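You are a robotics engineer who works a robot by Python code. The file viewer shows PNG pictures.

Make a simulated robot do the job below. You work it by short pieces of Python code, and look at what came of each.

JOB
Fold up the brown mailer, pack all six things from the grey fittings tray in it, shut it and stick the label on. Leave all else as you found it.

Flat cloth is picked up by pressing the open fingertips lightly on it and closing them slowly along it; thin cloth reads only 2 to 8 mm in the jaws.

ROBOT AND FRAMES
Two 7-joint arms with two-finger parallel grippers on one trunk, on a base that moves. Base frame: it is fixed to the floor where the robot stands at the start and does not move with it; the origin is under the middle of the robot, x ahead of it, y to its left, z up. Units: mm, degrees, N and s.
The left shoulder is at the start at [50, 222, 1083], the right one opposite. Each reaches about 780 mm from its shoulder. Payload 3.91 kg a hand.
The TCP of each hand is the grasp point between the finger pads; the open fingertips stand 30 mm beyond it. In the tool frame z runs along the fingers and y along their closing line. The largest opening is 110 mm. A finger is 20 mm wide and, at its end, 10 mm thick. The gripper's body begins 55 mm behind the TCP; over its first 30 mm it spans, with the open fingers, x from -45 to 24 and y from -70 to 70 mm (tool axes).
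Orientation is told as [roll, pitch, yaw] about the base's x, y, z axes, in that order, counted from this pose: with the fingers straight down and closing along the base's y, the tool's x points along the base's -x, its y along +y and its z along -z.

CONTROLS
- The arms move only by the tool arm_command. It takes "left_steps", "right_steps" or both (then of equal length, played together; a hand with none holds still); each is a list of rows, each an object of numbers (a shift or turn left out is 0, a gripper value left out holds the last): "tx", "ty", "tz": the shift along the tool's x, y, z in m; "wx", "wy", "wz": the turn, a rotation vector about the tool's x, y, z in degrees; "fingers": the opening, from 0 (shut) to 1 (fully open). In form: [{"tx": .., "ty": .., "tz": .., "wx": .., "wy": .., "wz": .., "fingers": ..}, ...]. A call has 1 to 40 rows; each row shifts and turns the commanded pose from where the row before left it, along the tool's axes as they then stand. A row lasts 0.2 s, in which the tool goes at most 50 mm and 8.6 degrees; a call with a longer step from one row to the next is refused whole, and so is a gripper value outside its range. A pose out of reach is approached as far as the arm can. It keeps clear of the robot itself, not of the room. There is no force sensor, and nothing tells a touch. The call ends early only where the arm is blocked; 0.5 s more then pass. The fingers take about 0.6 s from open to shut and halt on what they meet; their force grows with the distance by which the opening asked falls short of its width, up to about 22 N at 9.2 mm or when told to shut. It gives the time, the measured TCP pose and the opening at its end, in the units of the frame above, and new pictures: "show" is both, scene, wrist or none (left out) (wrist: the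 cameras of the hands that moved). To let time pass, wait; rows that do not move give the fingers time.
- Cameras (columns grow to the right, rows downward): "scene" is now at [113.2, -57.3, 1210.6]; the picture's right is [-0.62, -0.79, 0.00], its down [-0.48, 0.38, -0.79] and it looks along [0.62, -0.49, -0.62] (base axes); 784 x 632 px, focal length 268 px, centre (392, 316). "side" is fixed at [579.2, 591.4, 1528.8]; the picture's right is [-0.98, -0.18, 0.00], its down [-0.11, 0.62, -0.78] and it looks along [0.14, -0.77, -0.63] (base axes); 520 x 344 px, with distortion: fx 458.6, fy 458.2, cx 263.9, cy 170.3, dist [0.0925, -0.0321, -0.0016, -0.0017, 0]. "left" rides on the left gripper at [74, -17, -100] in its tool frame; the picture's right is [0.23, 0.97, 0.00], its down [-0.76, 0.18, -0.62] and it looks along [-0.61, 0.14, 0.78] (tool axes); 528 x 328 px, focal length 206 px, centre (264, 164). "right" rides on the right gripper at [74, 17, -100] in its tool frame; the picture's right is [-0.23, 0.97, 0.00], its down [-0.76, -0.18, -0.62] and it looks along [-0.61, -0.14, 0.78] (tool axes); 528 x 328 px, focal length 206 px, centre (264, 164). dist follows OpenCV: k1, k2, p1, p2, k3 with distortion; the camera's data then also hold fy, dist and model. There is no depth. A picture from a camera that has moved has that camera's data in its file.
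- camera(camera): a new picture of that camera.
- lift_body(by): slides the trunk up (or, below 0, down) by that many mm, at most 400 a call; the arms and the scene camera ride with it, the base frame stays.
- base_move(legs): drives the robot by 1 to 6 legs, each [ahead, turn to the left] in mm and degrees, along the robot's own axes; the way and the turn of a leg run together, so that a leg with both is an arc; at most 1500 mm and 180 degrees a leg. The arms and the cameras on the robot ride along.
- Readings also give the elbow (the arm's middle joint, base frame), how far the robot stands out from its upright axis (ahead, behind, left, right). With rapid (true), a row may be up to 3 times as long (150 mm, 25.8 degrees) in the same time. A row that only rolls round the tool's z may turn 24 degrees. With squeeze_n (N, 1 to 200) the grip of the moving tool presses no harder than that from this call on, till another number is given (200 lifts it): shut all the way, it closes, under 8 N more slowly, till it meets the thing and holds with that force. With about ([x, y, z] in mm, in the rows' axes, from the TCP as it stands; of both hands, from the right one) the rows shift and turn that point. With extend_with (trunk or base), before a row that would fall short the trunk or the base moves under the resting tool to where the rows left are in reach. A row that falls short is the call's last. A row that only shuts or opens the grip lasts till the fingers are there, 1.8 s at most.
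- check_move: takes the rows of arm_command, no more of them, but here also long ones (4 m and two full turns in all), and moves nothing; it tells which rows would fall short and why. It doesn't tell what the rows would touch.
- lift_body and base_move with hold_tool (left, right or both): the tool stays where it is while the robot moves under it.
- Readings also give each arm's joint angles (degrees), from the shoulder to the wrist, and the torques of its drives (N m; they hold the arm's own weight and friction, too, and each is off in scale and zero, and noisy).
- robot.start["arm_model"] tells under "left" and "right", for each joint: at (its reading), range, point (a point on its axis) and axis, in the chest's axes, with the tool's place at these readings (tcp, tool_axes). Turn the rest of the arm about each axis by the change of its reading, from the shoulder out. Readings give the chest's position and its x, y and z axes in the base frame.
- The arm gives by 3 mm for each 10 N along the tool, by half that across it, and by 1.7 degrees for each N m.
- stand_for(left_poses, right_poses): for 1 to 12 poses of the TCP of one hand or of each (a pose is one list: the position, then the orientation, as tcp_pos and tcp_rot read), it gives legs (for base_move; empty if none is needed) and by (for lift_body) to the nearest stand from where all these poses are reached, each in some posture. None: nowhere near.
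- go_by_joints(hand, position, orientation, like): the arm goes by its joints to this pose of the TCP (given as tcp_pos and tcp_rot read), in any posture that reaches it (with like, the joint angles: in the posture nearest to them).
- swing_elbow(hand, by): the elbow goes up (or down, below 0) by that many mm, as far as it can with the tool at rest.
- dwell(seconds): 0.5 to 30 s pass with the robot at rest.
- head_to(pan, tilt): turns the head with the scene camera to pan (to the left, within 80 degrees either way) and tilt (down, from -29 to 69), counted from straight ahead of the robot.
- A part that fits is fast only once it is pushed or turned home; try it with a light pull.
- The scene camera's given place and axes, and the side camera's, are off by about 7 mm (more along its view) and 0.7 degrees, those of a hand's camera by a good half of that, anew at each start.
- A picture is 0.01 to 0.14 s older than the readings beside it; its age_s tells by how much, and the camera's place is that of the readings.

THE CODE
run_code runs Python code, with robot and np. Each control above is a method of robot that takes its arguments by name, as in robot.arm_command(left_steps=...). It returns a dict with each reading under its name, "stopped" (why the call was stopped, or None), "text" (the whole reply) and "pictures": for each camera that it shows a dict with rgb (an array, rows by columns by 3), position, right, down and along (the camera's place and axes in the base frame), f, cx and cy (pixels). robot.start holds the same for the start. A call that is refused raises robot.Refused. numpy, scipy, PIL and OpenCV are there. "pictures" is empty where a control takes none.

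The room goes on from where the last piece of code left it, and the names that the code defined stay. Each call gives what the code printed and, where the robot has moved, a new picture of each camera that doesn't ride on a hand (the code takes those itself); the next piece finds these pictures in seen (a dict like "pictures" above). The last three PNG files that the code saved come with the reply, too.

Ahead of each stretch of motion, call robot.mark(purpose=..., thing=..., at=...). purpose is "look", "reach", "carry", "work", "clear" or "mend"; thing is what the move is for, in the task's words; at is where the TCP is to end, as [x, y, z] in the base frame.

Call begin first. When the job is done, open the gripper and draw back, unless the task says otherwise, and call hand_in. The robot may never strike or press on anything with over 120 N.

Request:
begin()

```text
The code runs in /workdir/runs/start0.
clock: 0.0
left_tcp_pos: [400.8, -52.8, 1035.0]
left_tcp_rot: [0.1, 0.0, 0.0]
left_grip_width: 110.1
left_joint angles: [108.0, 4.1, -84.7, 82.2, 107.1, -98.6, 80.3]
left_joint torques: [13.99, 1.1, 4.96, -1.32, 0.08, -0.07, 0.01]
left_elbow: [332.2, 225.6, 1176.9]
right_tcp_pos: [283.1, -390.8, 1036.3]
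right_tcp_rot: [0.1, 0.0, 0.0]
right_grip_width: 110.1
right_joint angles: [46.7, 93.6, -17.3, 121.5, -71.4, 113.4, -146.6]
right_joint torques: [4.11, 6.13, 4.09, -1.16, 0.05, 0.0, 0.01]
right_elbow: [53.5, -522.0, 1104.9]
trunk travel left (down, up): [-325.0, 157.0]
robot x, y, heading: [-2.1, -1.6, -0.2]
stands out: [445.0, 293.0, 293.0, 582.0]
chest position: [-0.2, -0.4, 1083.3]
chest axes: [[1.0, 0.0, 0.0], [0.0, 1.0, 0.0], [0.0, 0.0, 1.0]]
head pan, tilt: [-38.1, 38.0]
at 0 s; pictures: scene, side
```

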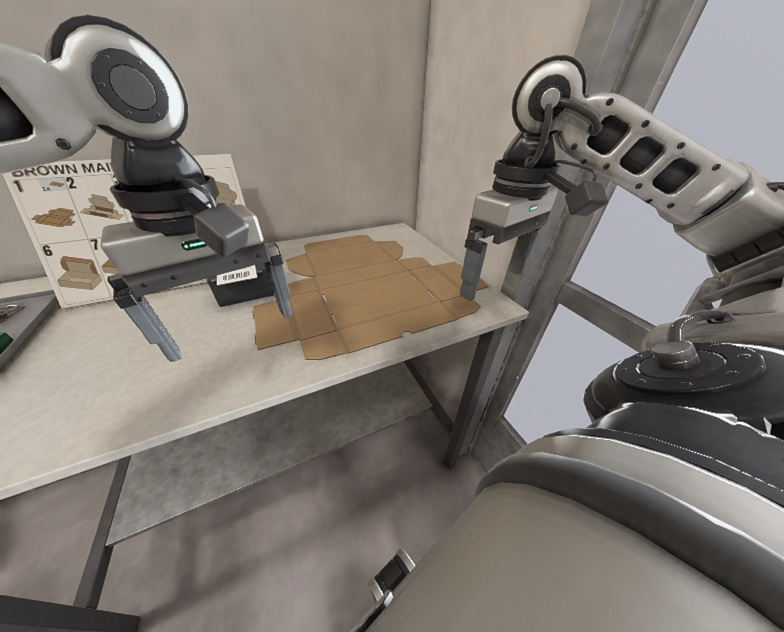

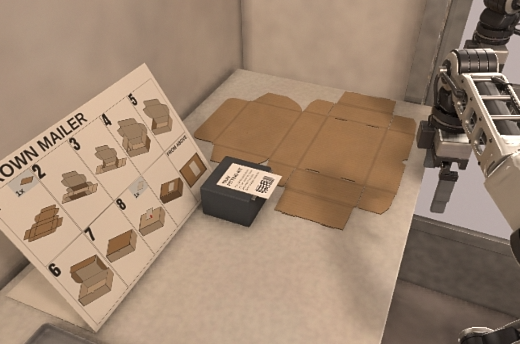

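```python
import json, os
from PIL import Image
print(robot.start.keys())
for k,v in robot.start.items():
    if k not in('pictures','text'): print(k, v)
for k,p in robot.start['pictures'].items():
    print(k,{a:b for a,b in p.items() if a!='rgb'})
def save(p,name,s=1,crop=None):
    im=Image.fromarray(np.asarray(p['rgb'] if isinstance(p,dict) else p).astype(np.uint8))
    if crop: im=im.crop(crop)
    if s!=1: im=im.resize((int(im.width*s),int(im.height*s)),Image.LANCZOS)
    im.save(name)
L=robot.camera(camera='left');R=robot.camera(camera='right')
print(L.keys())
save(L['pictures']['left'],'l.png',2);save(R['pictures']['right'],'r.png',2)
save(robot.start['pictures']['side'],'s.png',3)
```

```text
dict_keys(['stopped', 'text', 'clock', 'left_tcp_pos', 'left_tcp_rot', 'left_grip_width', 'left_joint angles', 'left_joint torques', 'left_elbow', 'right_tcp_pos', 'right_tcp_rot', 'right_grip_width', 'right_joint angles', 'right_joint torques', 'right_elbow', 'trunk travel left (down, up)', 'robot x, y, heading', 'stands out', 'chest position', 'chest axes', 'head pan, tilt', 'pictures', 'arm_model'])
stopped None
clock 0.0
left_tcp_pos [400.8, -52.8, 1035.0]
left_tcp_rot [0.1, 0.0, 0.0]
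left_grip_width 110.1
left_joint angles [108.0, 4.1, -84.7, 82.2, 107.1, -98.6, 80.3]
left_joint torques [13.99, 1.1, 4.96, -1.32, 0.08, -0.07, 0.01]
left_elbow [332.2, 225.6, 1176.9]
right_tcp_pos [283.1, -390.8, 1036.3]
right_tcp_rot [0.1, 0.0, 0.0]
right_grip_width 110.1
right_joint angles [46.7, 93.6, -17.3, 121.5, -71.4, 113.4, -146.6]
right_joint torques [4.11, 6.13, 4.09, -1.16, 0.05, 0.0, 0.01]
right_elbow [53.5, -522.0, 1104.9]
trunk travel left (down, up) [-325.0, 157.0]
robot x, y, heading [-2.1, -1.6, -0.2]
stands out [445.0, 293.0, 293.0, 582.0]
chest position [-0.2, -0.4, 1083.3]
chest axes [[1.0, 0.0, 0.0], [0.0, 1.0, 0.0], [0.0, 0.0, 1.0]]
head pan, tilt [-38.1, 38.0]
arm_model {'left': {'at': [107.98, 4.1, -84.73, 82.2, 107.08, -98.62, 80.28], 'range': [[-66.0, 170.0], [-23.0, 147.0], [-147.0, 147.0], [2.0, 144.0], [-164.0, 164.0], [-115.0, 115.0], [-172.0, 172.0]], 'point': [[50.0, 157.8, 0.0], [50.0, 222.2, 0.0], [134.7, 228.6, 27.5], [333.1, 223.6, 93.8], [367.3, 138.0, 113.5], [400.1, -52.8, 142.9], [400.1, -52.9, 87.9]], 'axis': [[0.0, -1.0, 0.0], [-0.3088, 0.0, 0.9511], [-0.9487, -0.0715, -0.308], [0.3137, -0.0916, -0.9451], [-0.1677, 0.9743, -0.1501], [-0.9855, -0.1696, 0.0002], [0.0001, 0.0002, 1.0]], 'slides': [False, False, False, False, False, False, False], 'tcp': [400.1, -52.9, -47.1], 'tool_axes': [[-1.0, -0.0008, 0.0001], [-0.0008, 1.0, -0.0002], [-0.0001, -0.0002, -1.0]]}, 'right': {'at': [46.7, 93.58, -17.3, 121.49, -71.37, 113.36, -146.59], 'range': [[-66.0, 170.0], [-23.0, 147.0], [-147.0, 147.0], [2.0, 144.0], [-164.0, 164.0], [-115.0, 115.0], [-172.0, 172.0]], 'point': [[50.0, -157.8, 0.0], [50.0, -222.2, 0.0], [45.9, -311.3, 3.8], [53.9, -519.6, 22.6], [132.8, -490.3, 65.0], [282.9, -391.3, 142.7], [282.9, -391.3, 87.7]], 'axis': [[0.0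, -1.0, 0.0], [-0.6858, 0.0, -0.7278], [-0.0455, -0.998, 0.0429], [-0.4895, 0.0597, 0.8699], [0.7663, 0.5054, 0.3966], [-0.5506, 0.8348, 0.0001], [0.0001, 0.0001, -1.0]], 'slides': [False, False, False, False, False, False, False], 'tcp': [282.9, -391.3, -47.3], 'tool_axes': [[-1.0, 0.0001, -0.0001], [0.0001, 1.0, 0.0001], [0.0001, 0.0001, -1.0]]}}
scene {'position': array([ 113.2,  -57.3, 1210.6]), 'right': array([-0.6165, -0.7873,  0.    ]), 'down': array([-0.4849,  0.3797, -0.7879]), 'along': array([ 0.6203, -0.4857, -0.6158]), 'f': 267.9, 'cx': 392.0, 'cy': 316.0, 'age_s': 0.025}
right {'position': array([ 210.1, -373.6, 1134.5]), 'right': array([2.254e-01, 9.743e-01, 2.000e-04]), 'down': array([ 0.7621, -0.1763,  0.623 ]), 'along': array([ 0.607 , -0.1402, -0.7821]), 'f': 206.5, 'cx': 264.0, 'cy': 164.0, 'age_s': 0.035}
left {'position': array([ 327.5,  -69.3, 1137.3]), 'right': array([-2.271e-01,  9.739e-01,  5.000e-04]), 'down': array([0.762 , 0.1774, 0.6228]), 'along': array([ 0.6064,  0.1419, -0.7824]), 'f': 206.5, 'cx': 264.0, 'cy': 164.0, 'age_s': 0.04}
side {'position': array([ 579.2,  591.4, 1528.8]), 'right': array([-0.984 , -0.1779,  0.    ]), 'down': array([-0.1119,  0.6189, -0.7775]), 'along': array([ 0.1383, -0.765 , -0.6289]), 'f': 458.6, 'cx': 263.9, 'cy': 170.3, 'fy': 458.2, 'dist': array([ 0.0925, -0.0321, -0.0016, -0.0017,  0.    ]), 'model': 'radial', 'age_s': 0.031}
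dict_keys(['stopped', 'text', 'taken', 'pictures'])
at 0 s; pictures: l.png, r.png, s.png
```

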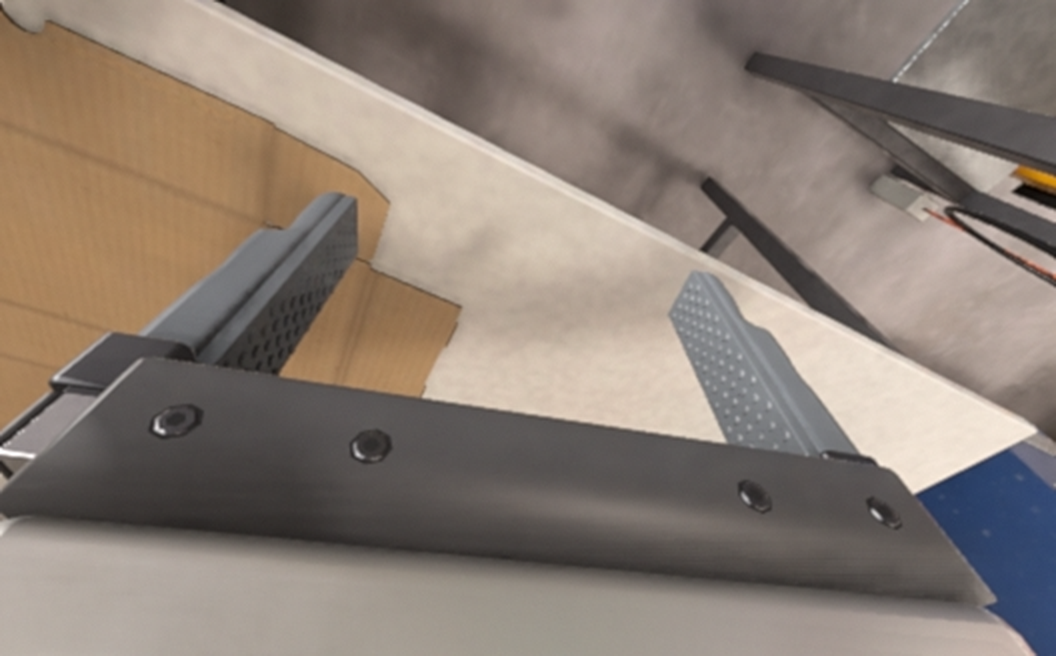

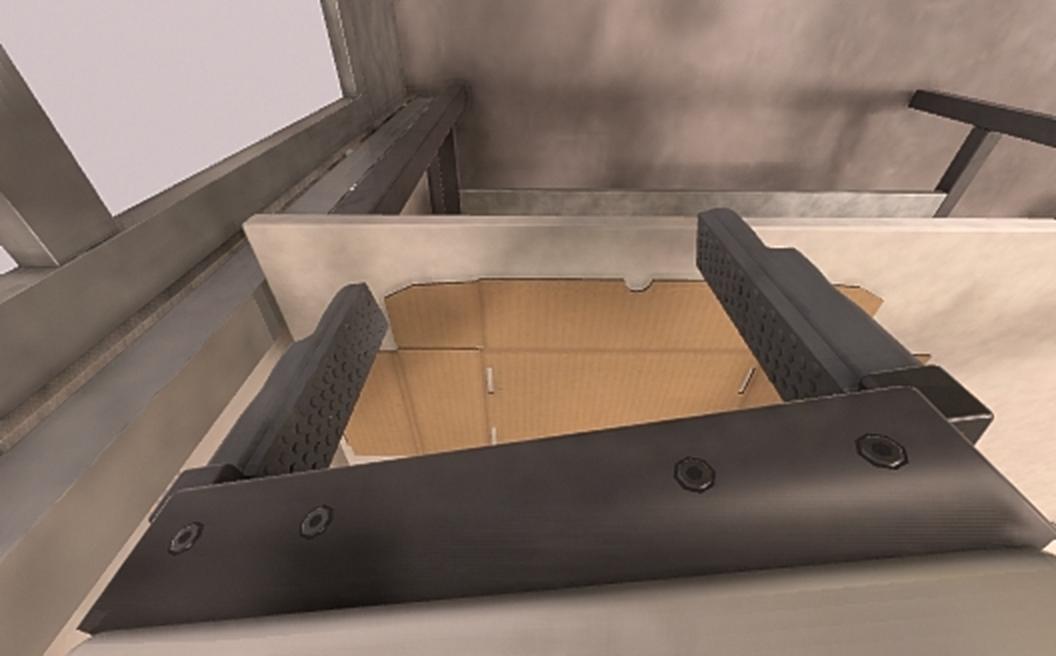

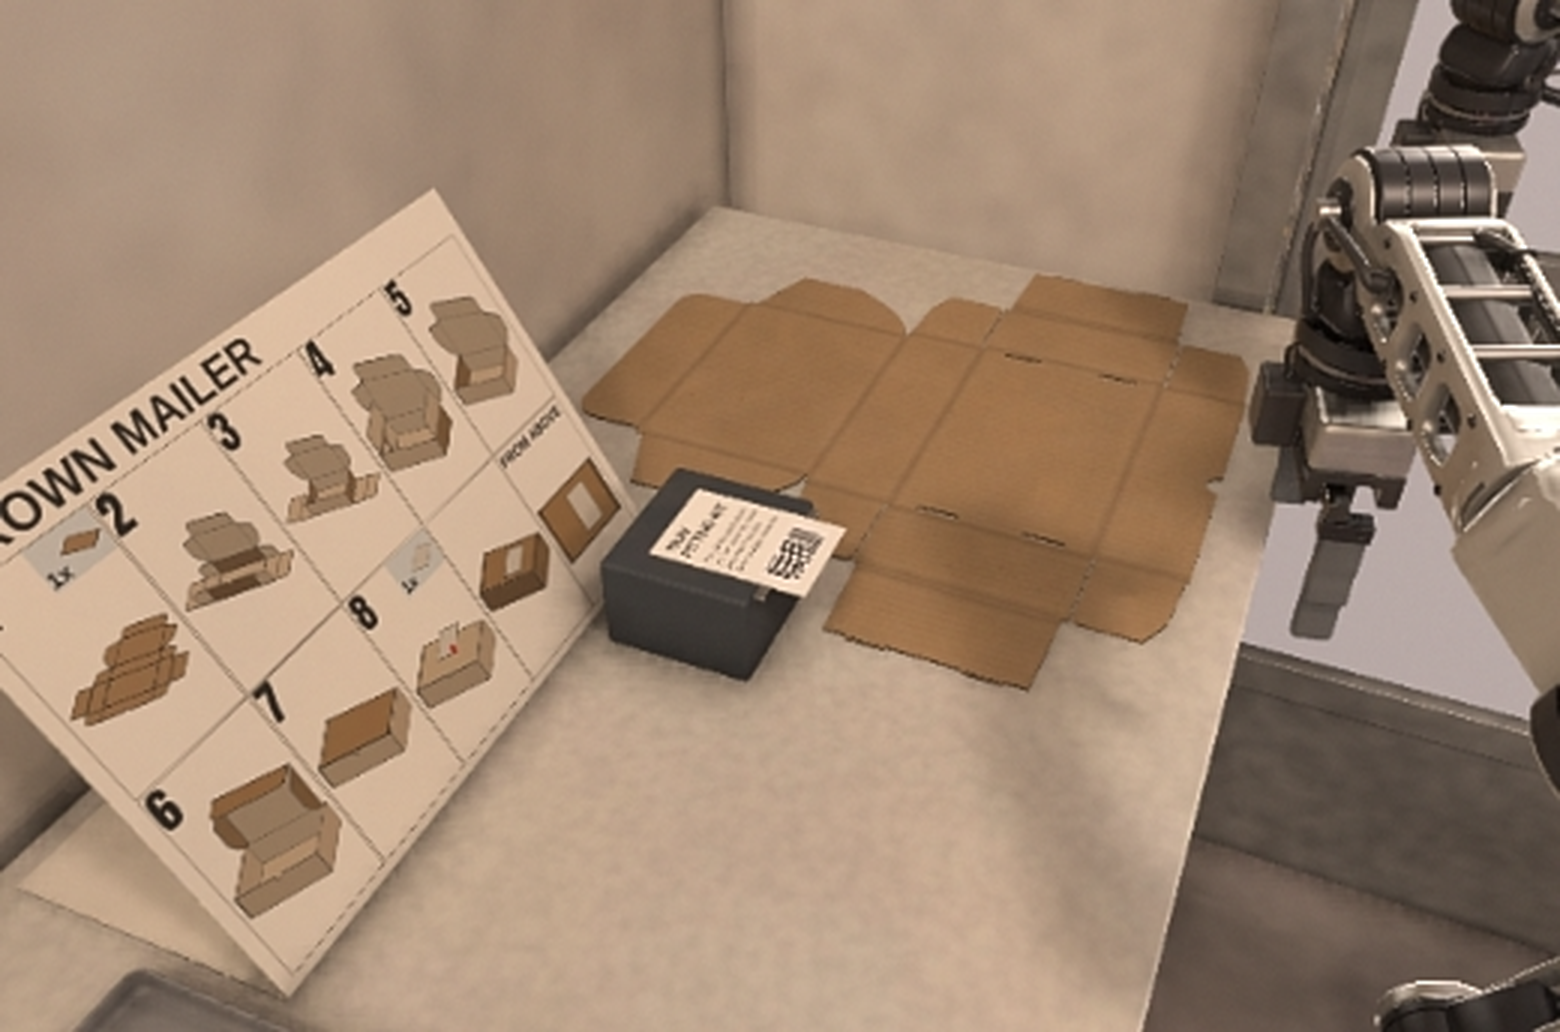

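```python
S0=robot.start['pictures']['scene']; D0=robot.start['pictures']['side']
save(S0,'a.png',4,(220,200,540,400))
robot.mark(purpose="look",thing="grey fittings tray and instruction card",at=[400.8,-52.8,1035.0])
r=robot.head_to(pan=15,tilt=35)
S1=r['pictures']['scene']
save(S1,'b.png',2)
print(r['text'])
```

```text
clock: 1.6
left_tcp_pos: [400.8, -52.8, 1035.0]
left_tcp_rot: [0.1, 0.0, 0.0]
left_grip_width: 110.1
left_joint angles: [108.0, 4.1, -84.7, 82.2, 107.1, -98.6, 80.3]
left_joint torques: [13.71, 1.15, 5.16, -1.0, 0.07, -0.09, 0.03]
left_elbow: [332.2, 225.6, 1176.9]
right_tcp_pos: [283.1, -390.8, 1036.3]
right_tcp_rot: [0.1, 0.0, 0.0]
right_grip_width: 110.1
right_joint angles: [46.7, 93.6, -17.3, 121.5, -71.4, 113.4, -146.6]
right_joint torques: [4.3, 5.9, 4.04, -1.14, 0.06, -0.01, 0.0]
right_elbow: [53.5, -522.0, 1104.9]
trunk travel left (down, up): [-325.0, 157.0]
robot x, y, heading: [-2.1, -1.6, -0.2]
stands out: [445.0, 293.0, 293.0, 582.0]
chest position: [-0.2, -0.4, 1083.3]
chest axes: [[1.0, 0.0, 0.0], [0.0, 1.0, 0.0], [0.0, 0.0, 1.0]]
head pan, tilt: [14.9, 35.1]
at 2 s; pictures: scene, side, a.png, b.png
```

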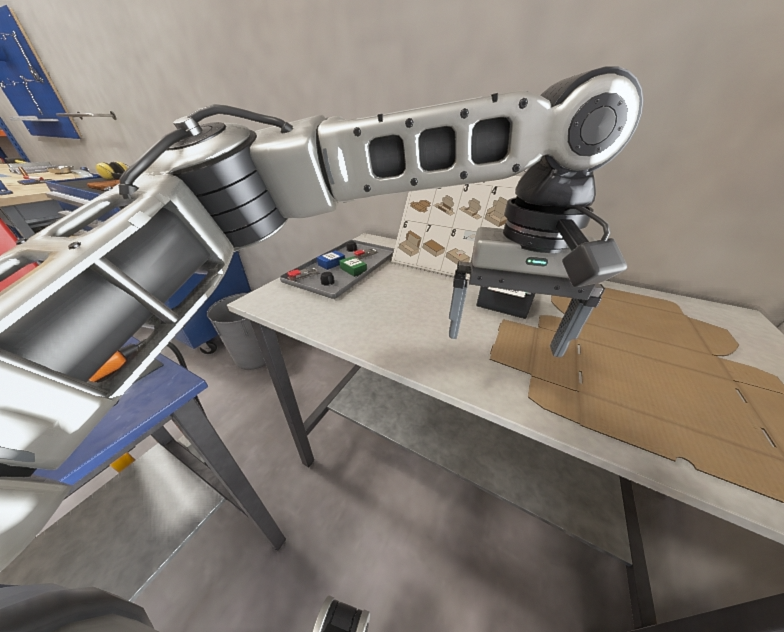

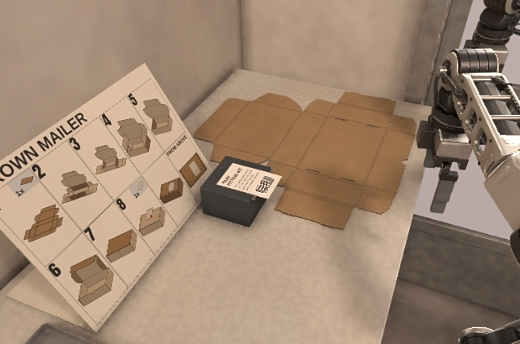

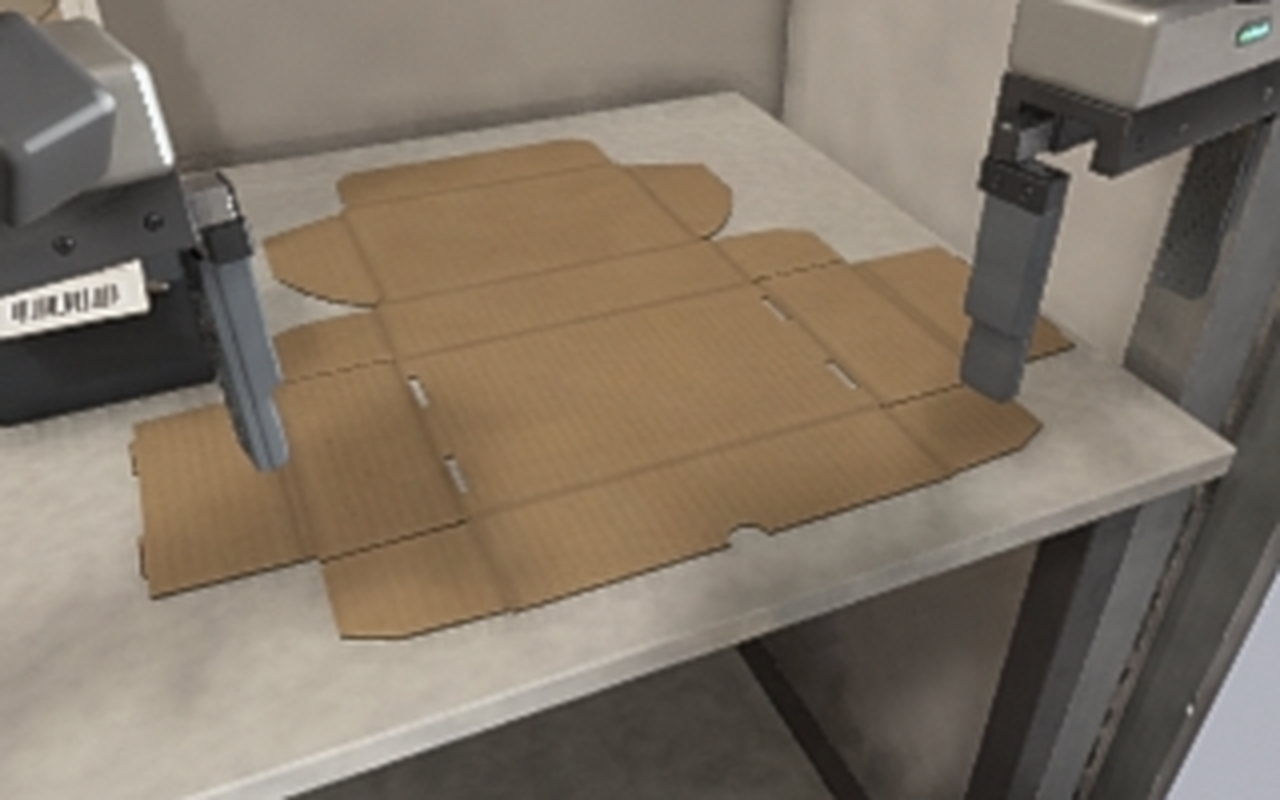

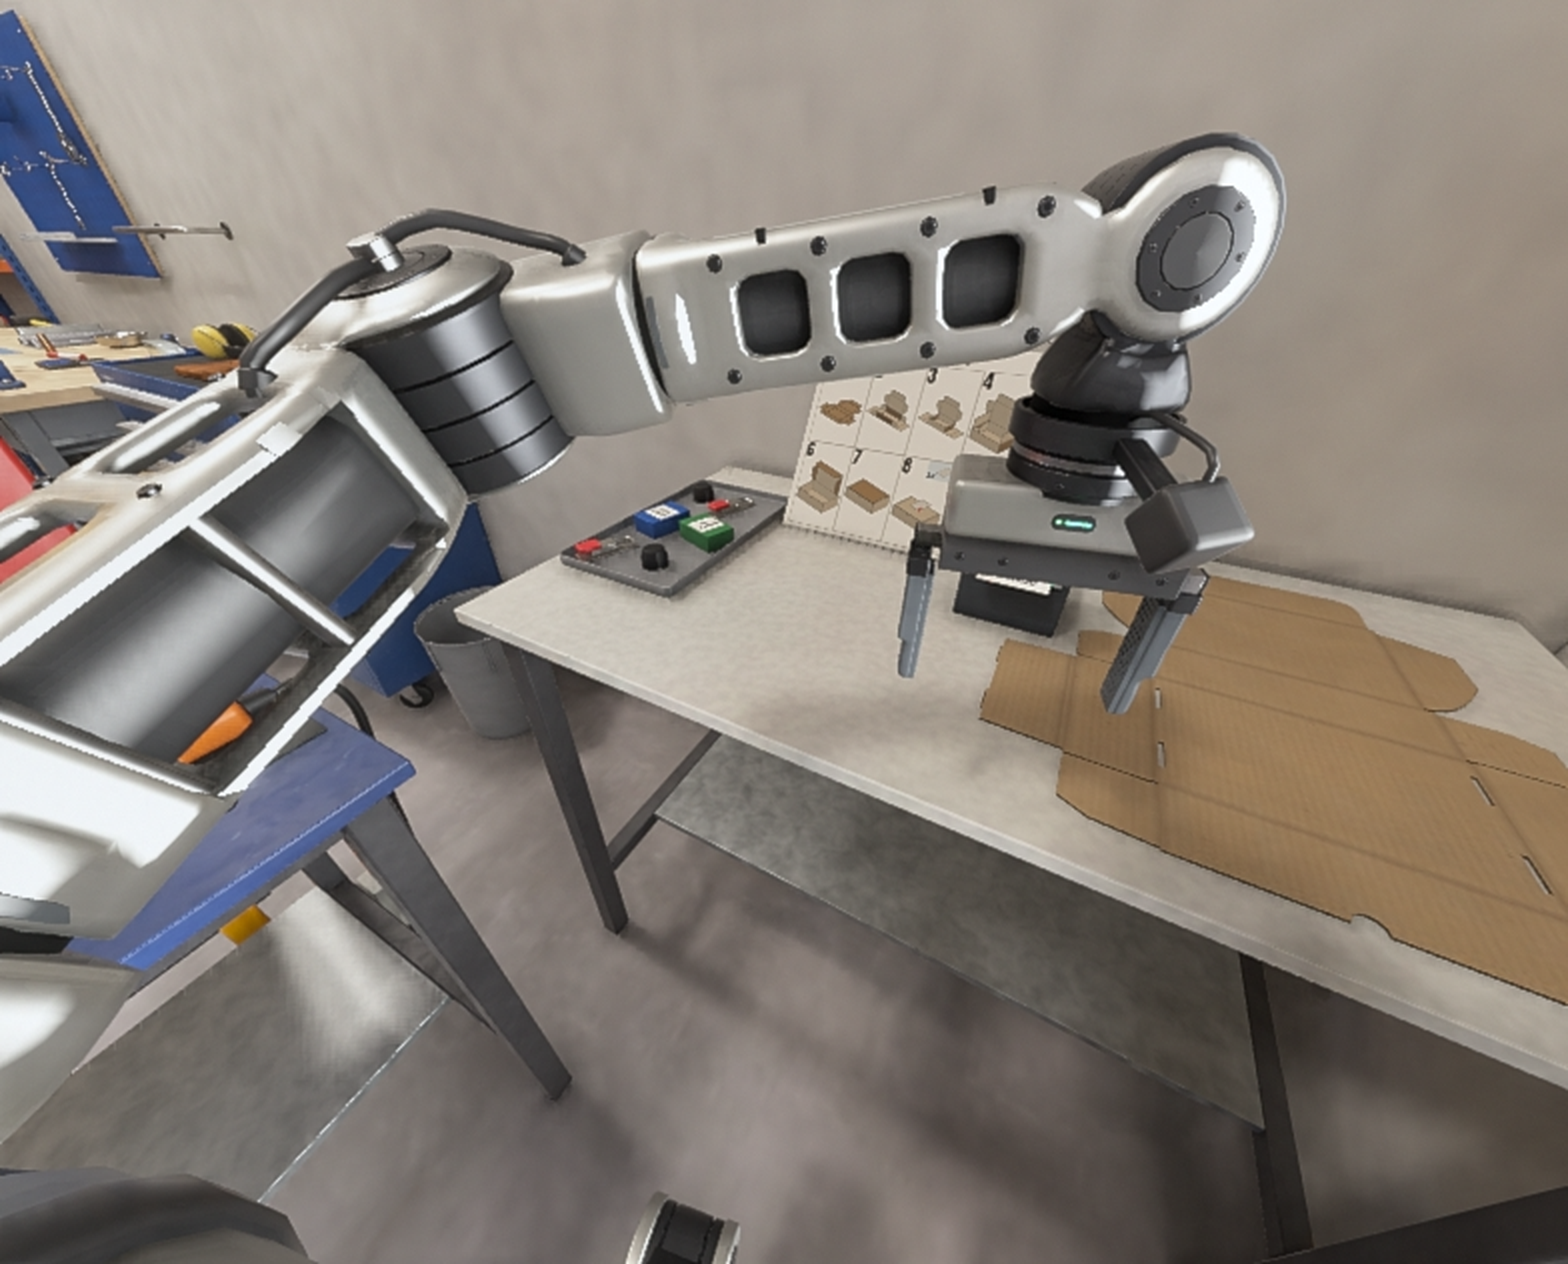

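```python
import cv2
from scipy.spatial.transform import Rotation as Rot
from PIL import ImageDraw
def ray(p,u,v):
    fx=p['f'];fy=p.get('fy',fx)
    if 'dist' in p and p['dist'] is not None:
        K=np.array([[fx,0,p['cx']],[0,fy,p['cy']],[0,0,1.]])
        x,y=cv2.undistortPoints(np.array([[[u,v]]],float),K,np.array(p['dist'],float))[0,0]
    else: x=(u-p['cx'])/fx;y=(v-p['cy'])/fy
    d=np.array(p['along'])+x*np.array(p['right'])+y*np.array(p['down'])
    return np.array(p['position'],float),d/np.linalg.norm(d)
def onz(p,u,v,z):
    o,d=ray(p,u,v);return o+d*(z-o[2])/d[2]
def proj(p,X):
    X=np.atleast_2d(np.array(X,float))-np.array(p['position'])
    z=X@np.array(p['along']);x=X@np.array(p['right'])/z;y=X@np.array(p['down'])/z
    if 'dist' in p and p['dist'] is not None:
        k1,k2,p1,p2,k3=p['dist'];r2=x*x+y*y;f=1+k1*r2+k2*r2*r2+k3*r2**3
        x,y=x*f+2*p1*x*y+p2*(r2+2*x*x),y*f+p1*(r2+2*y*y)+2*p2*x*y
    return np.stack([p['cx']+p['f']*x,p['cy']+p.get('fy',p['f'])*y],1)
def tri(*obs):
    A=np.zeros((3,3));b=np.zeros(3);rs=[]
    for p,u,v in obs:
        o,d=ray(p,u,v);M=np.eye(3)-np.outer(d,d);A+=M;b+=M@o;rs.append((o,M))
    X=np.linalg.solve(A,b)
    return X,[round(float(np.linalg.norm(M@(X-o))),1) for o,M in rs]
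def zoom(p,name,crop,s,pts=None,grid=10):
    im=Image.fromarray(np.asarray(p['rgb']).astype(np.uint8)).crop(crop)
    im=im.resize((int(im.width*s),int(im.height*s)),Image.BICUBIC);d=ImageDraw.Draw(im)
    if grid:
      for u in range((crop[0]//grid+1)*grid,crop[2],grid):
        x=(u+.5-crop[0])*s;d.line([x,0,x,6],fill=(255,255,0))
        if u%(2*grid)==0:d.text((x-8,8),str(u),fill=(255,255,0))
      for v in range((crop[1]//grid+1)*grid,crop[3],grid):
        y=(v+.5-crop[1])*s;d.line([0,y,6,y],fill=(255,255,0))
        if v%(2*grid)==0:d.text((8,y-5),str(v),fill=(255,255,0))
    if pts is not None:
        for u,v in proj(p,pts):
            x=(u+.5-crop[0])*s;y=(v+.5-crop[1])*s;d.ellipse([x-2,y-2,x+2,y+2],fill=(255,0,0))
    im.save(name)
def rect(p,z,x0,x1,y0,y1,s=2):
    # top view: image up = +x, left = +y
    xs=np.arange(x1,x0,-1/s);ys=np.arange(y1,y0,-1/s)
    X,Y=np.meshgrid(xs,ys,indexing='ij');P=np.stack([X.ravel(),Y.ravel(),np.full(X.size,z)],1)
    uv=proj(p,P).astype(np.float32)
    return cv2.remap(np.asarray(p['rgb']).astype(np.uint8),uv[:,0].reshape(X.shape),uv[:,1].reshape(X.shape),cv2.INTER_CUBIC)
def top(p,name,z,x0,x1,y0,y1,s=2,g=50,pts=None):
    im=Image.fromarray(rect(p,z,x0,x1,y0,y1,s));d=ImageDraw.Draw(im)
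    for x in range(int(np.ceil(x0/g))*g,int(x1),g):
        d.text((2,(x1-x)*s-5),str(x),fill=(255,255,0))
        for y in range(int(np.ceil(y0/g))*g,int(y1),g):
            a,b=(y1-y)*s,(x1-x)*s;d.line([a-3,b,a+3,b],fill=(0,255,255));d.line([a,b-3,a,b+3],fill=(0,255,255))
    for y in range(int(np.ceil(y0/g))*g,int(y1),g): d.text(((y1-y)*s-10,2),str(y),fill=(255,255,0))
    if pts is not None:
        for q in pts:
            a,b=(y1-q[1])*s,(x1-q[0])*s;d.ellipse([a-2,b-2,a+2,b+2],fill=(255,0,0))
    im.save(name)
a=lambda x,y:(S0,220+x/4-.5,200+y/4-.5)
s=lambda x,y:(D0,x/3-.5,y/3-.5)
b=lambda x,y:(S1,x/2-.5,y/2-.5)
for n,o in dict(nearL=[a(152,598),s(1031,689),b(981,718)],farL=[a(135,425),s(824,630),b(1000,641)],notch=[a(748,526),s(1208,484),b(1366,916)],slot1=[a(457,475),s(1042,540),b(1160,755)],slot2=[a(419,392),s(938,513),b(1158,699)],slot3=[a(841,375),s(1117,378),b(1535,873)],slot4=[a(775,309),s(1022,357),b(1483,791)],nearR=[a(1075,346),s(1188,301)],tabc=[a(735,92),s(716,207),b(1517,620)]).items():
    print(n,*tri(*o), tri(o[0],o[1]))
```

```text
nearL [538.7340387  -69.41162647 857.85195117] [9.9, 1.8, 9.0] (array([539.19103357, -75.59962052, 856.71458275]), [4.9, 4.9])
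farL [ 683.18723769 -100.14201462  856.13050905] [13.4, 1.2, 14.1] (array([ 685.13693697, -109.17299071,  855.79717925]), [5.7, 5.7])
notch [ 411.27736907 -317.55581921  856.04536327] [9.8, 1.9, 11.5] (array([ 410.56129434, -325.58866505,  856.24189068]), [3.4, 3.4])
slot1 [ 536.38549622 -224.80019963  855.70820841] [9.0, 2.1, 10.9] (array([ 536.73299741, -231.68188469,  856.30493479]), [2.9, 2.9])
slot2 [ 616.96305532 -243.65293396  856.72056663] [9.5, 1.3, 10.5] (array([ 617.52553337, -250.34203807,  857.33430961]), [3.8, 3.8])
slot3 [ 481.13360966 -453.37995391  856.6610069 ] [6.5, 4.3, 10.6] (array([ 480.81007039, -459.40756488,  858.7575611 ]), [0.7, 0.7])
slot4 [ 564.20793929 -475.21230682  855.6609552 ] [6.8, 4.2, 10.9] (array([ 564.17711368, -480.74675085,  858.36901921]), [1.0, 1.0])
nearR [ 415.76719743 -599.25316318  859.45248065] [1.2, 1.2] (array([ 415.76719743, -599.25316318,  859.45248065]), [1.2, 1.2])
tabc [ 900.61082785 -721.11834965  853.53093378] [9.1, 2.2, 11.3] (array([ 901.13217033, -727.85989886,  856.06693301]), [3.2, 3.2])
at 2 s; pictures: none, as the robot has not moved
```

```python
top(S0,'a.png',857,250,1100,-800,100,1.5)
top(D0,'b.png',857,250,1100,-800,400,1.2)
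top(S1,'c.png',857,250,1200,-600,800,1.0)
```

```text
at 2 s; pictures: a.png, b.png, c.png
```

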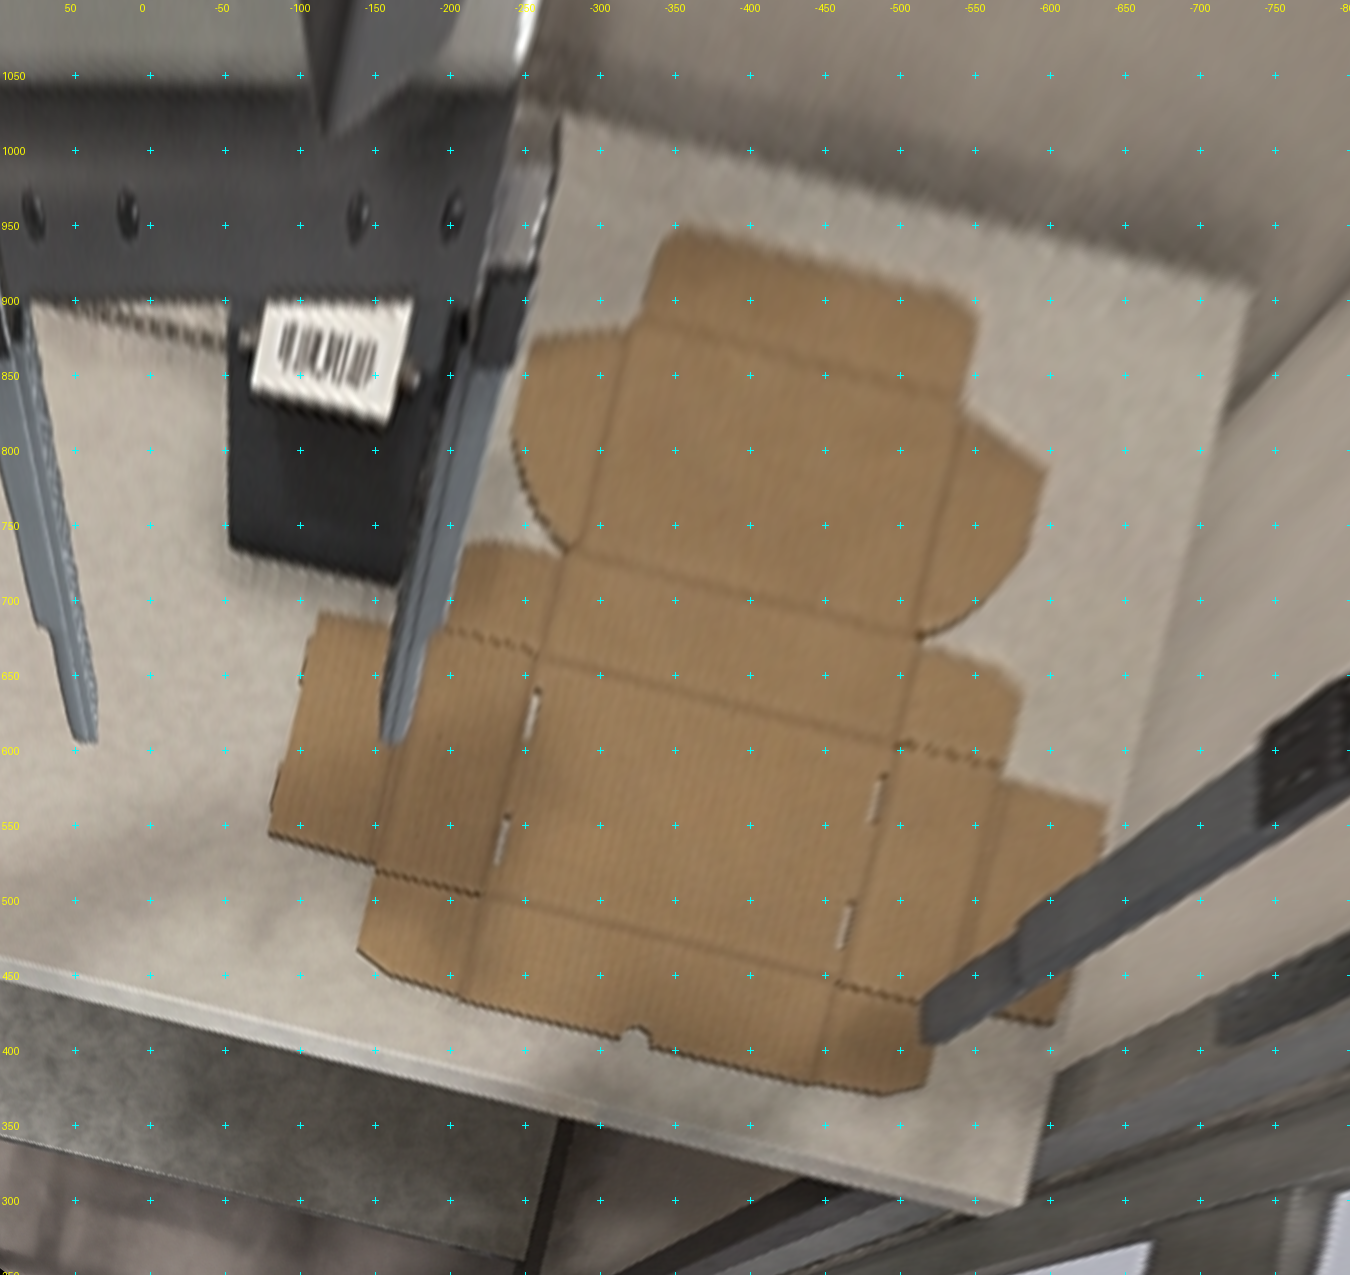

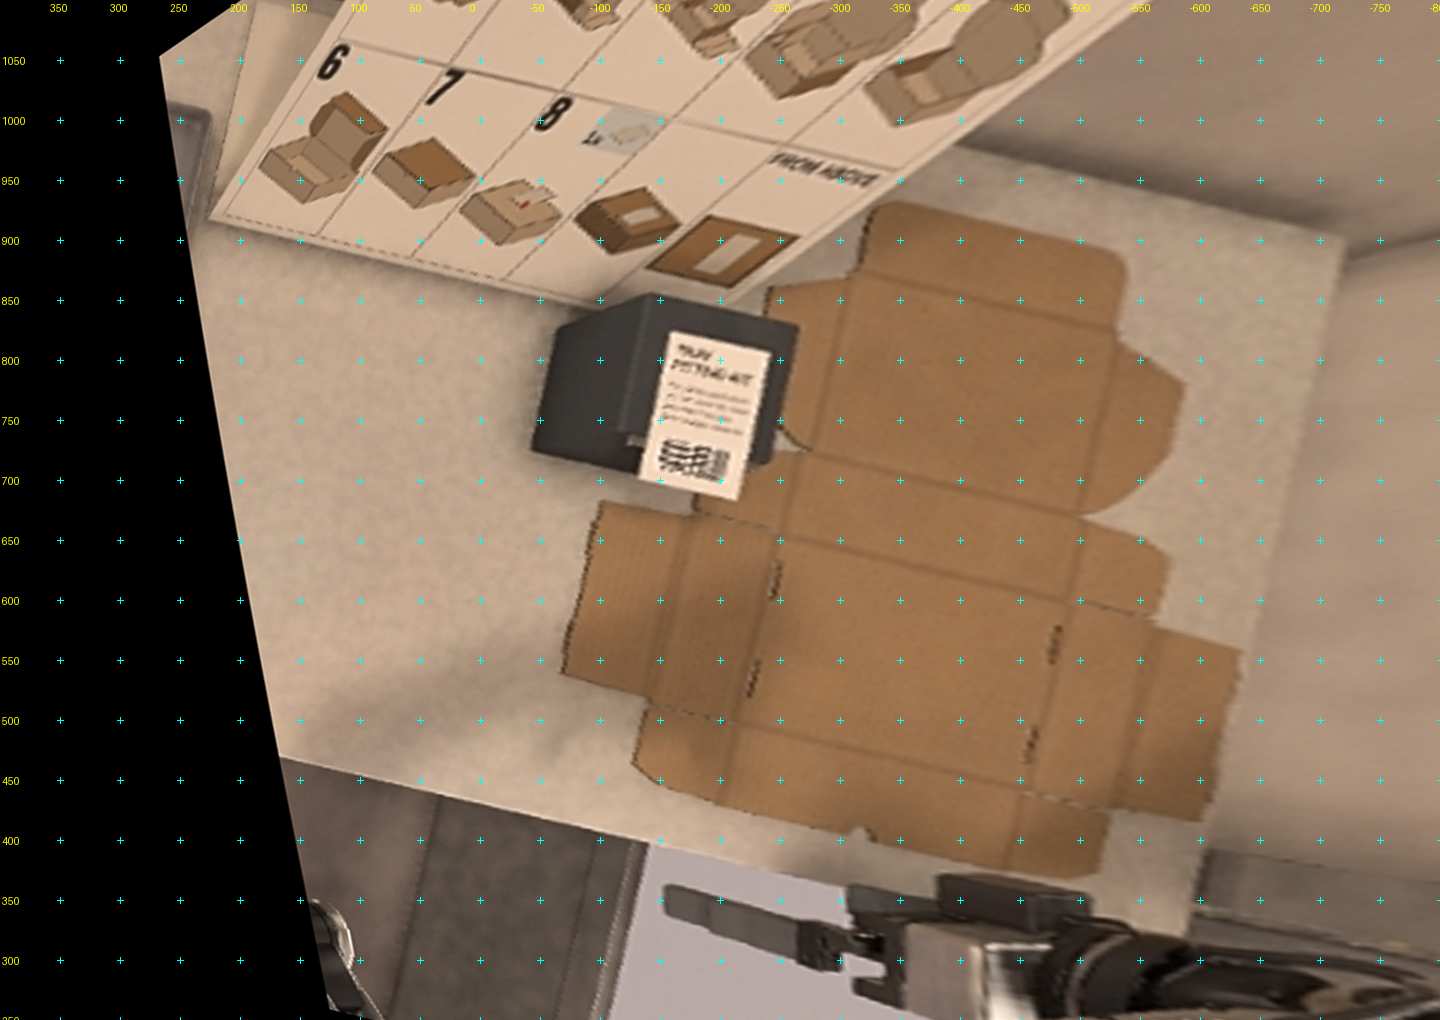

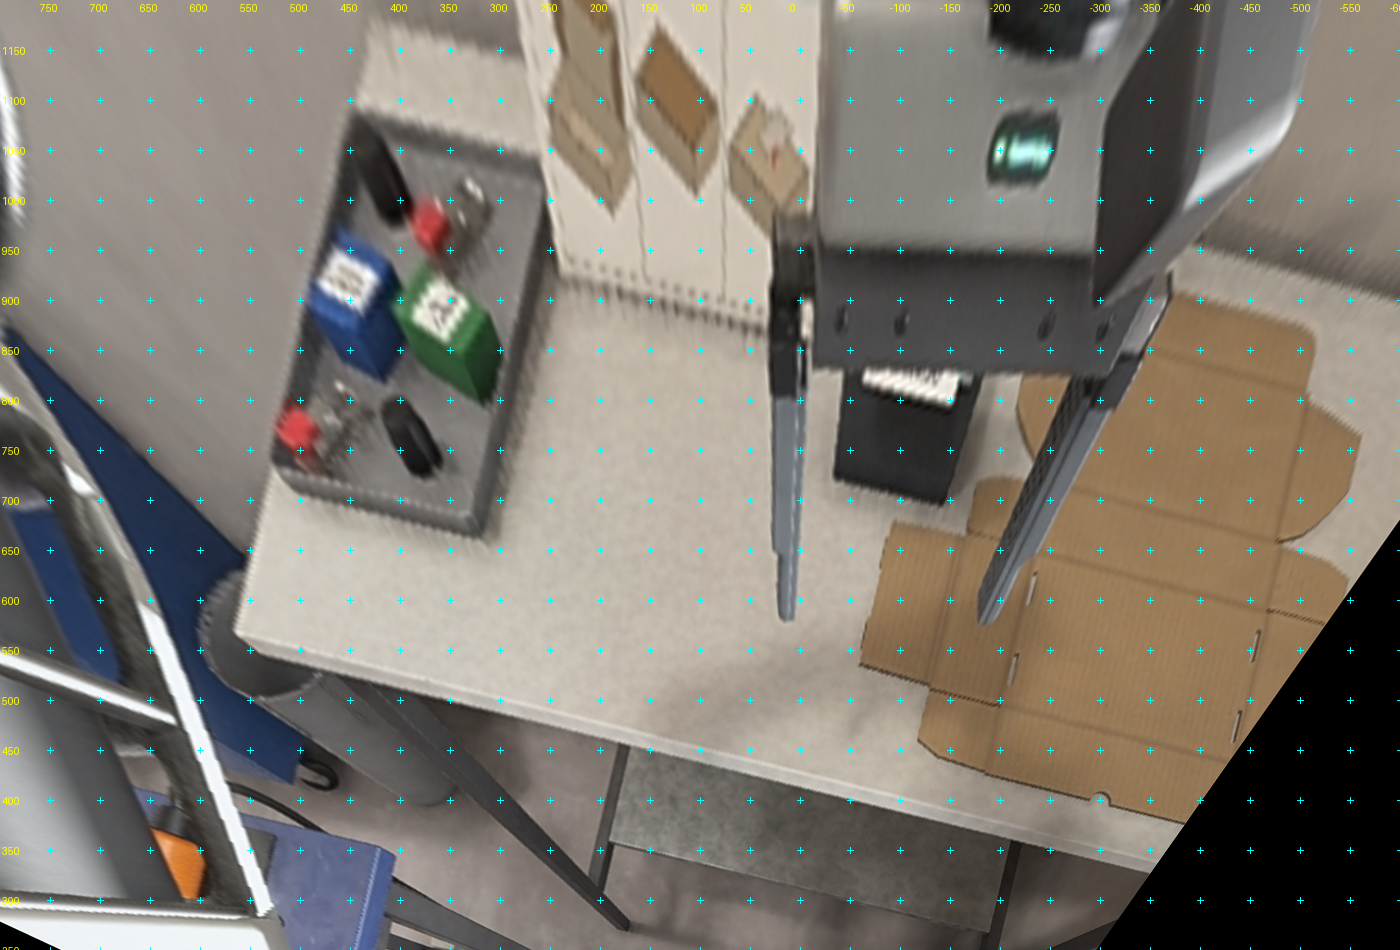

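```python
ims=[robot.camera(camera='side')['pictures']['side']['rgb'].astype(float) for i in range(6)]
Dm=dict(D0);Dm['rgb']=np.mean(ims,0)
print(np.std(np.array(ims),0).mean())
# card plane
A=onz(D0,290/3,996/3,857);print(A)
TR,e=tri(s(434,189),(S0,231.5,154));print(TR,e)
th=np.radians(-13.3);U=np.array([np.cos(th),np.sin(th),0]);V=np.array([-np.sin(th),np.cos(th),0])
up=(TR-A);w=-up@V;up=up-V*(up@V);h=np.linalg.norm(up);up/=h;print(w,h,up)
sc=3.5
aa,bb=np.meshgrid(np.arange(-10,w+10,1/sc),np.arange(h+10,-10,-1/sc))
P=A+aa[...,None]*(-V)+bb[...,None]*up
uv=proj(Dm,P.reshape(-1,3)).astype(np.float32)
Image.fromarray(cv2.remap(Dm['rgb'].astype(np.uint8),uv[:,0].reshape(aa.shape),uv[:,1].reshape(aa.shape),cv2.INTER_LANCZOS4)).save('a.png')
zoom(S1,'b.png',(270,220,410,310),10)
zoom(Dm,'c.png',(180,80,430,240),6)
```

```text
0.7167909030063023
[916.33534718 226.76765733 857.        ]
[ 970.19000655 -217.96343554 1113.4251156 ] [4.6, 4.6]
420.4136534078925 299.48667621932094 [ 0.50276263 -0.11884805  0.85621544]
at 2 s; pictures: a.png, b.png, c.png
```

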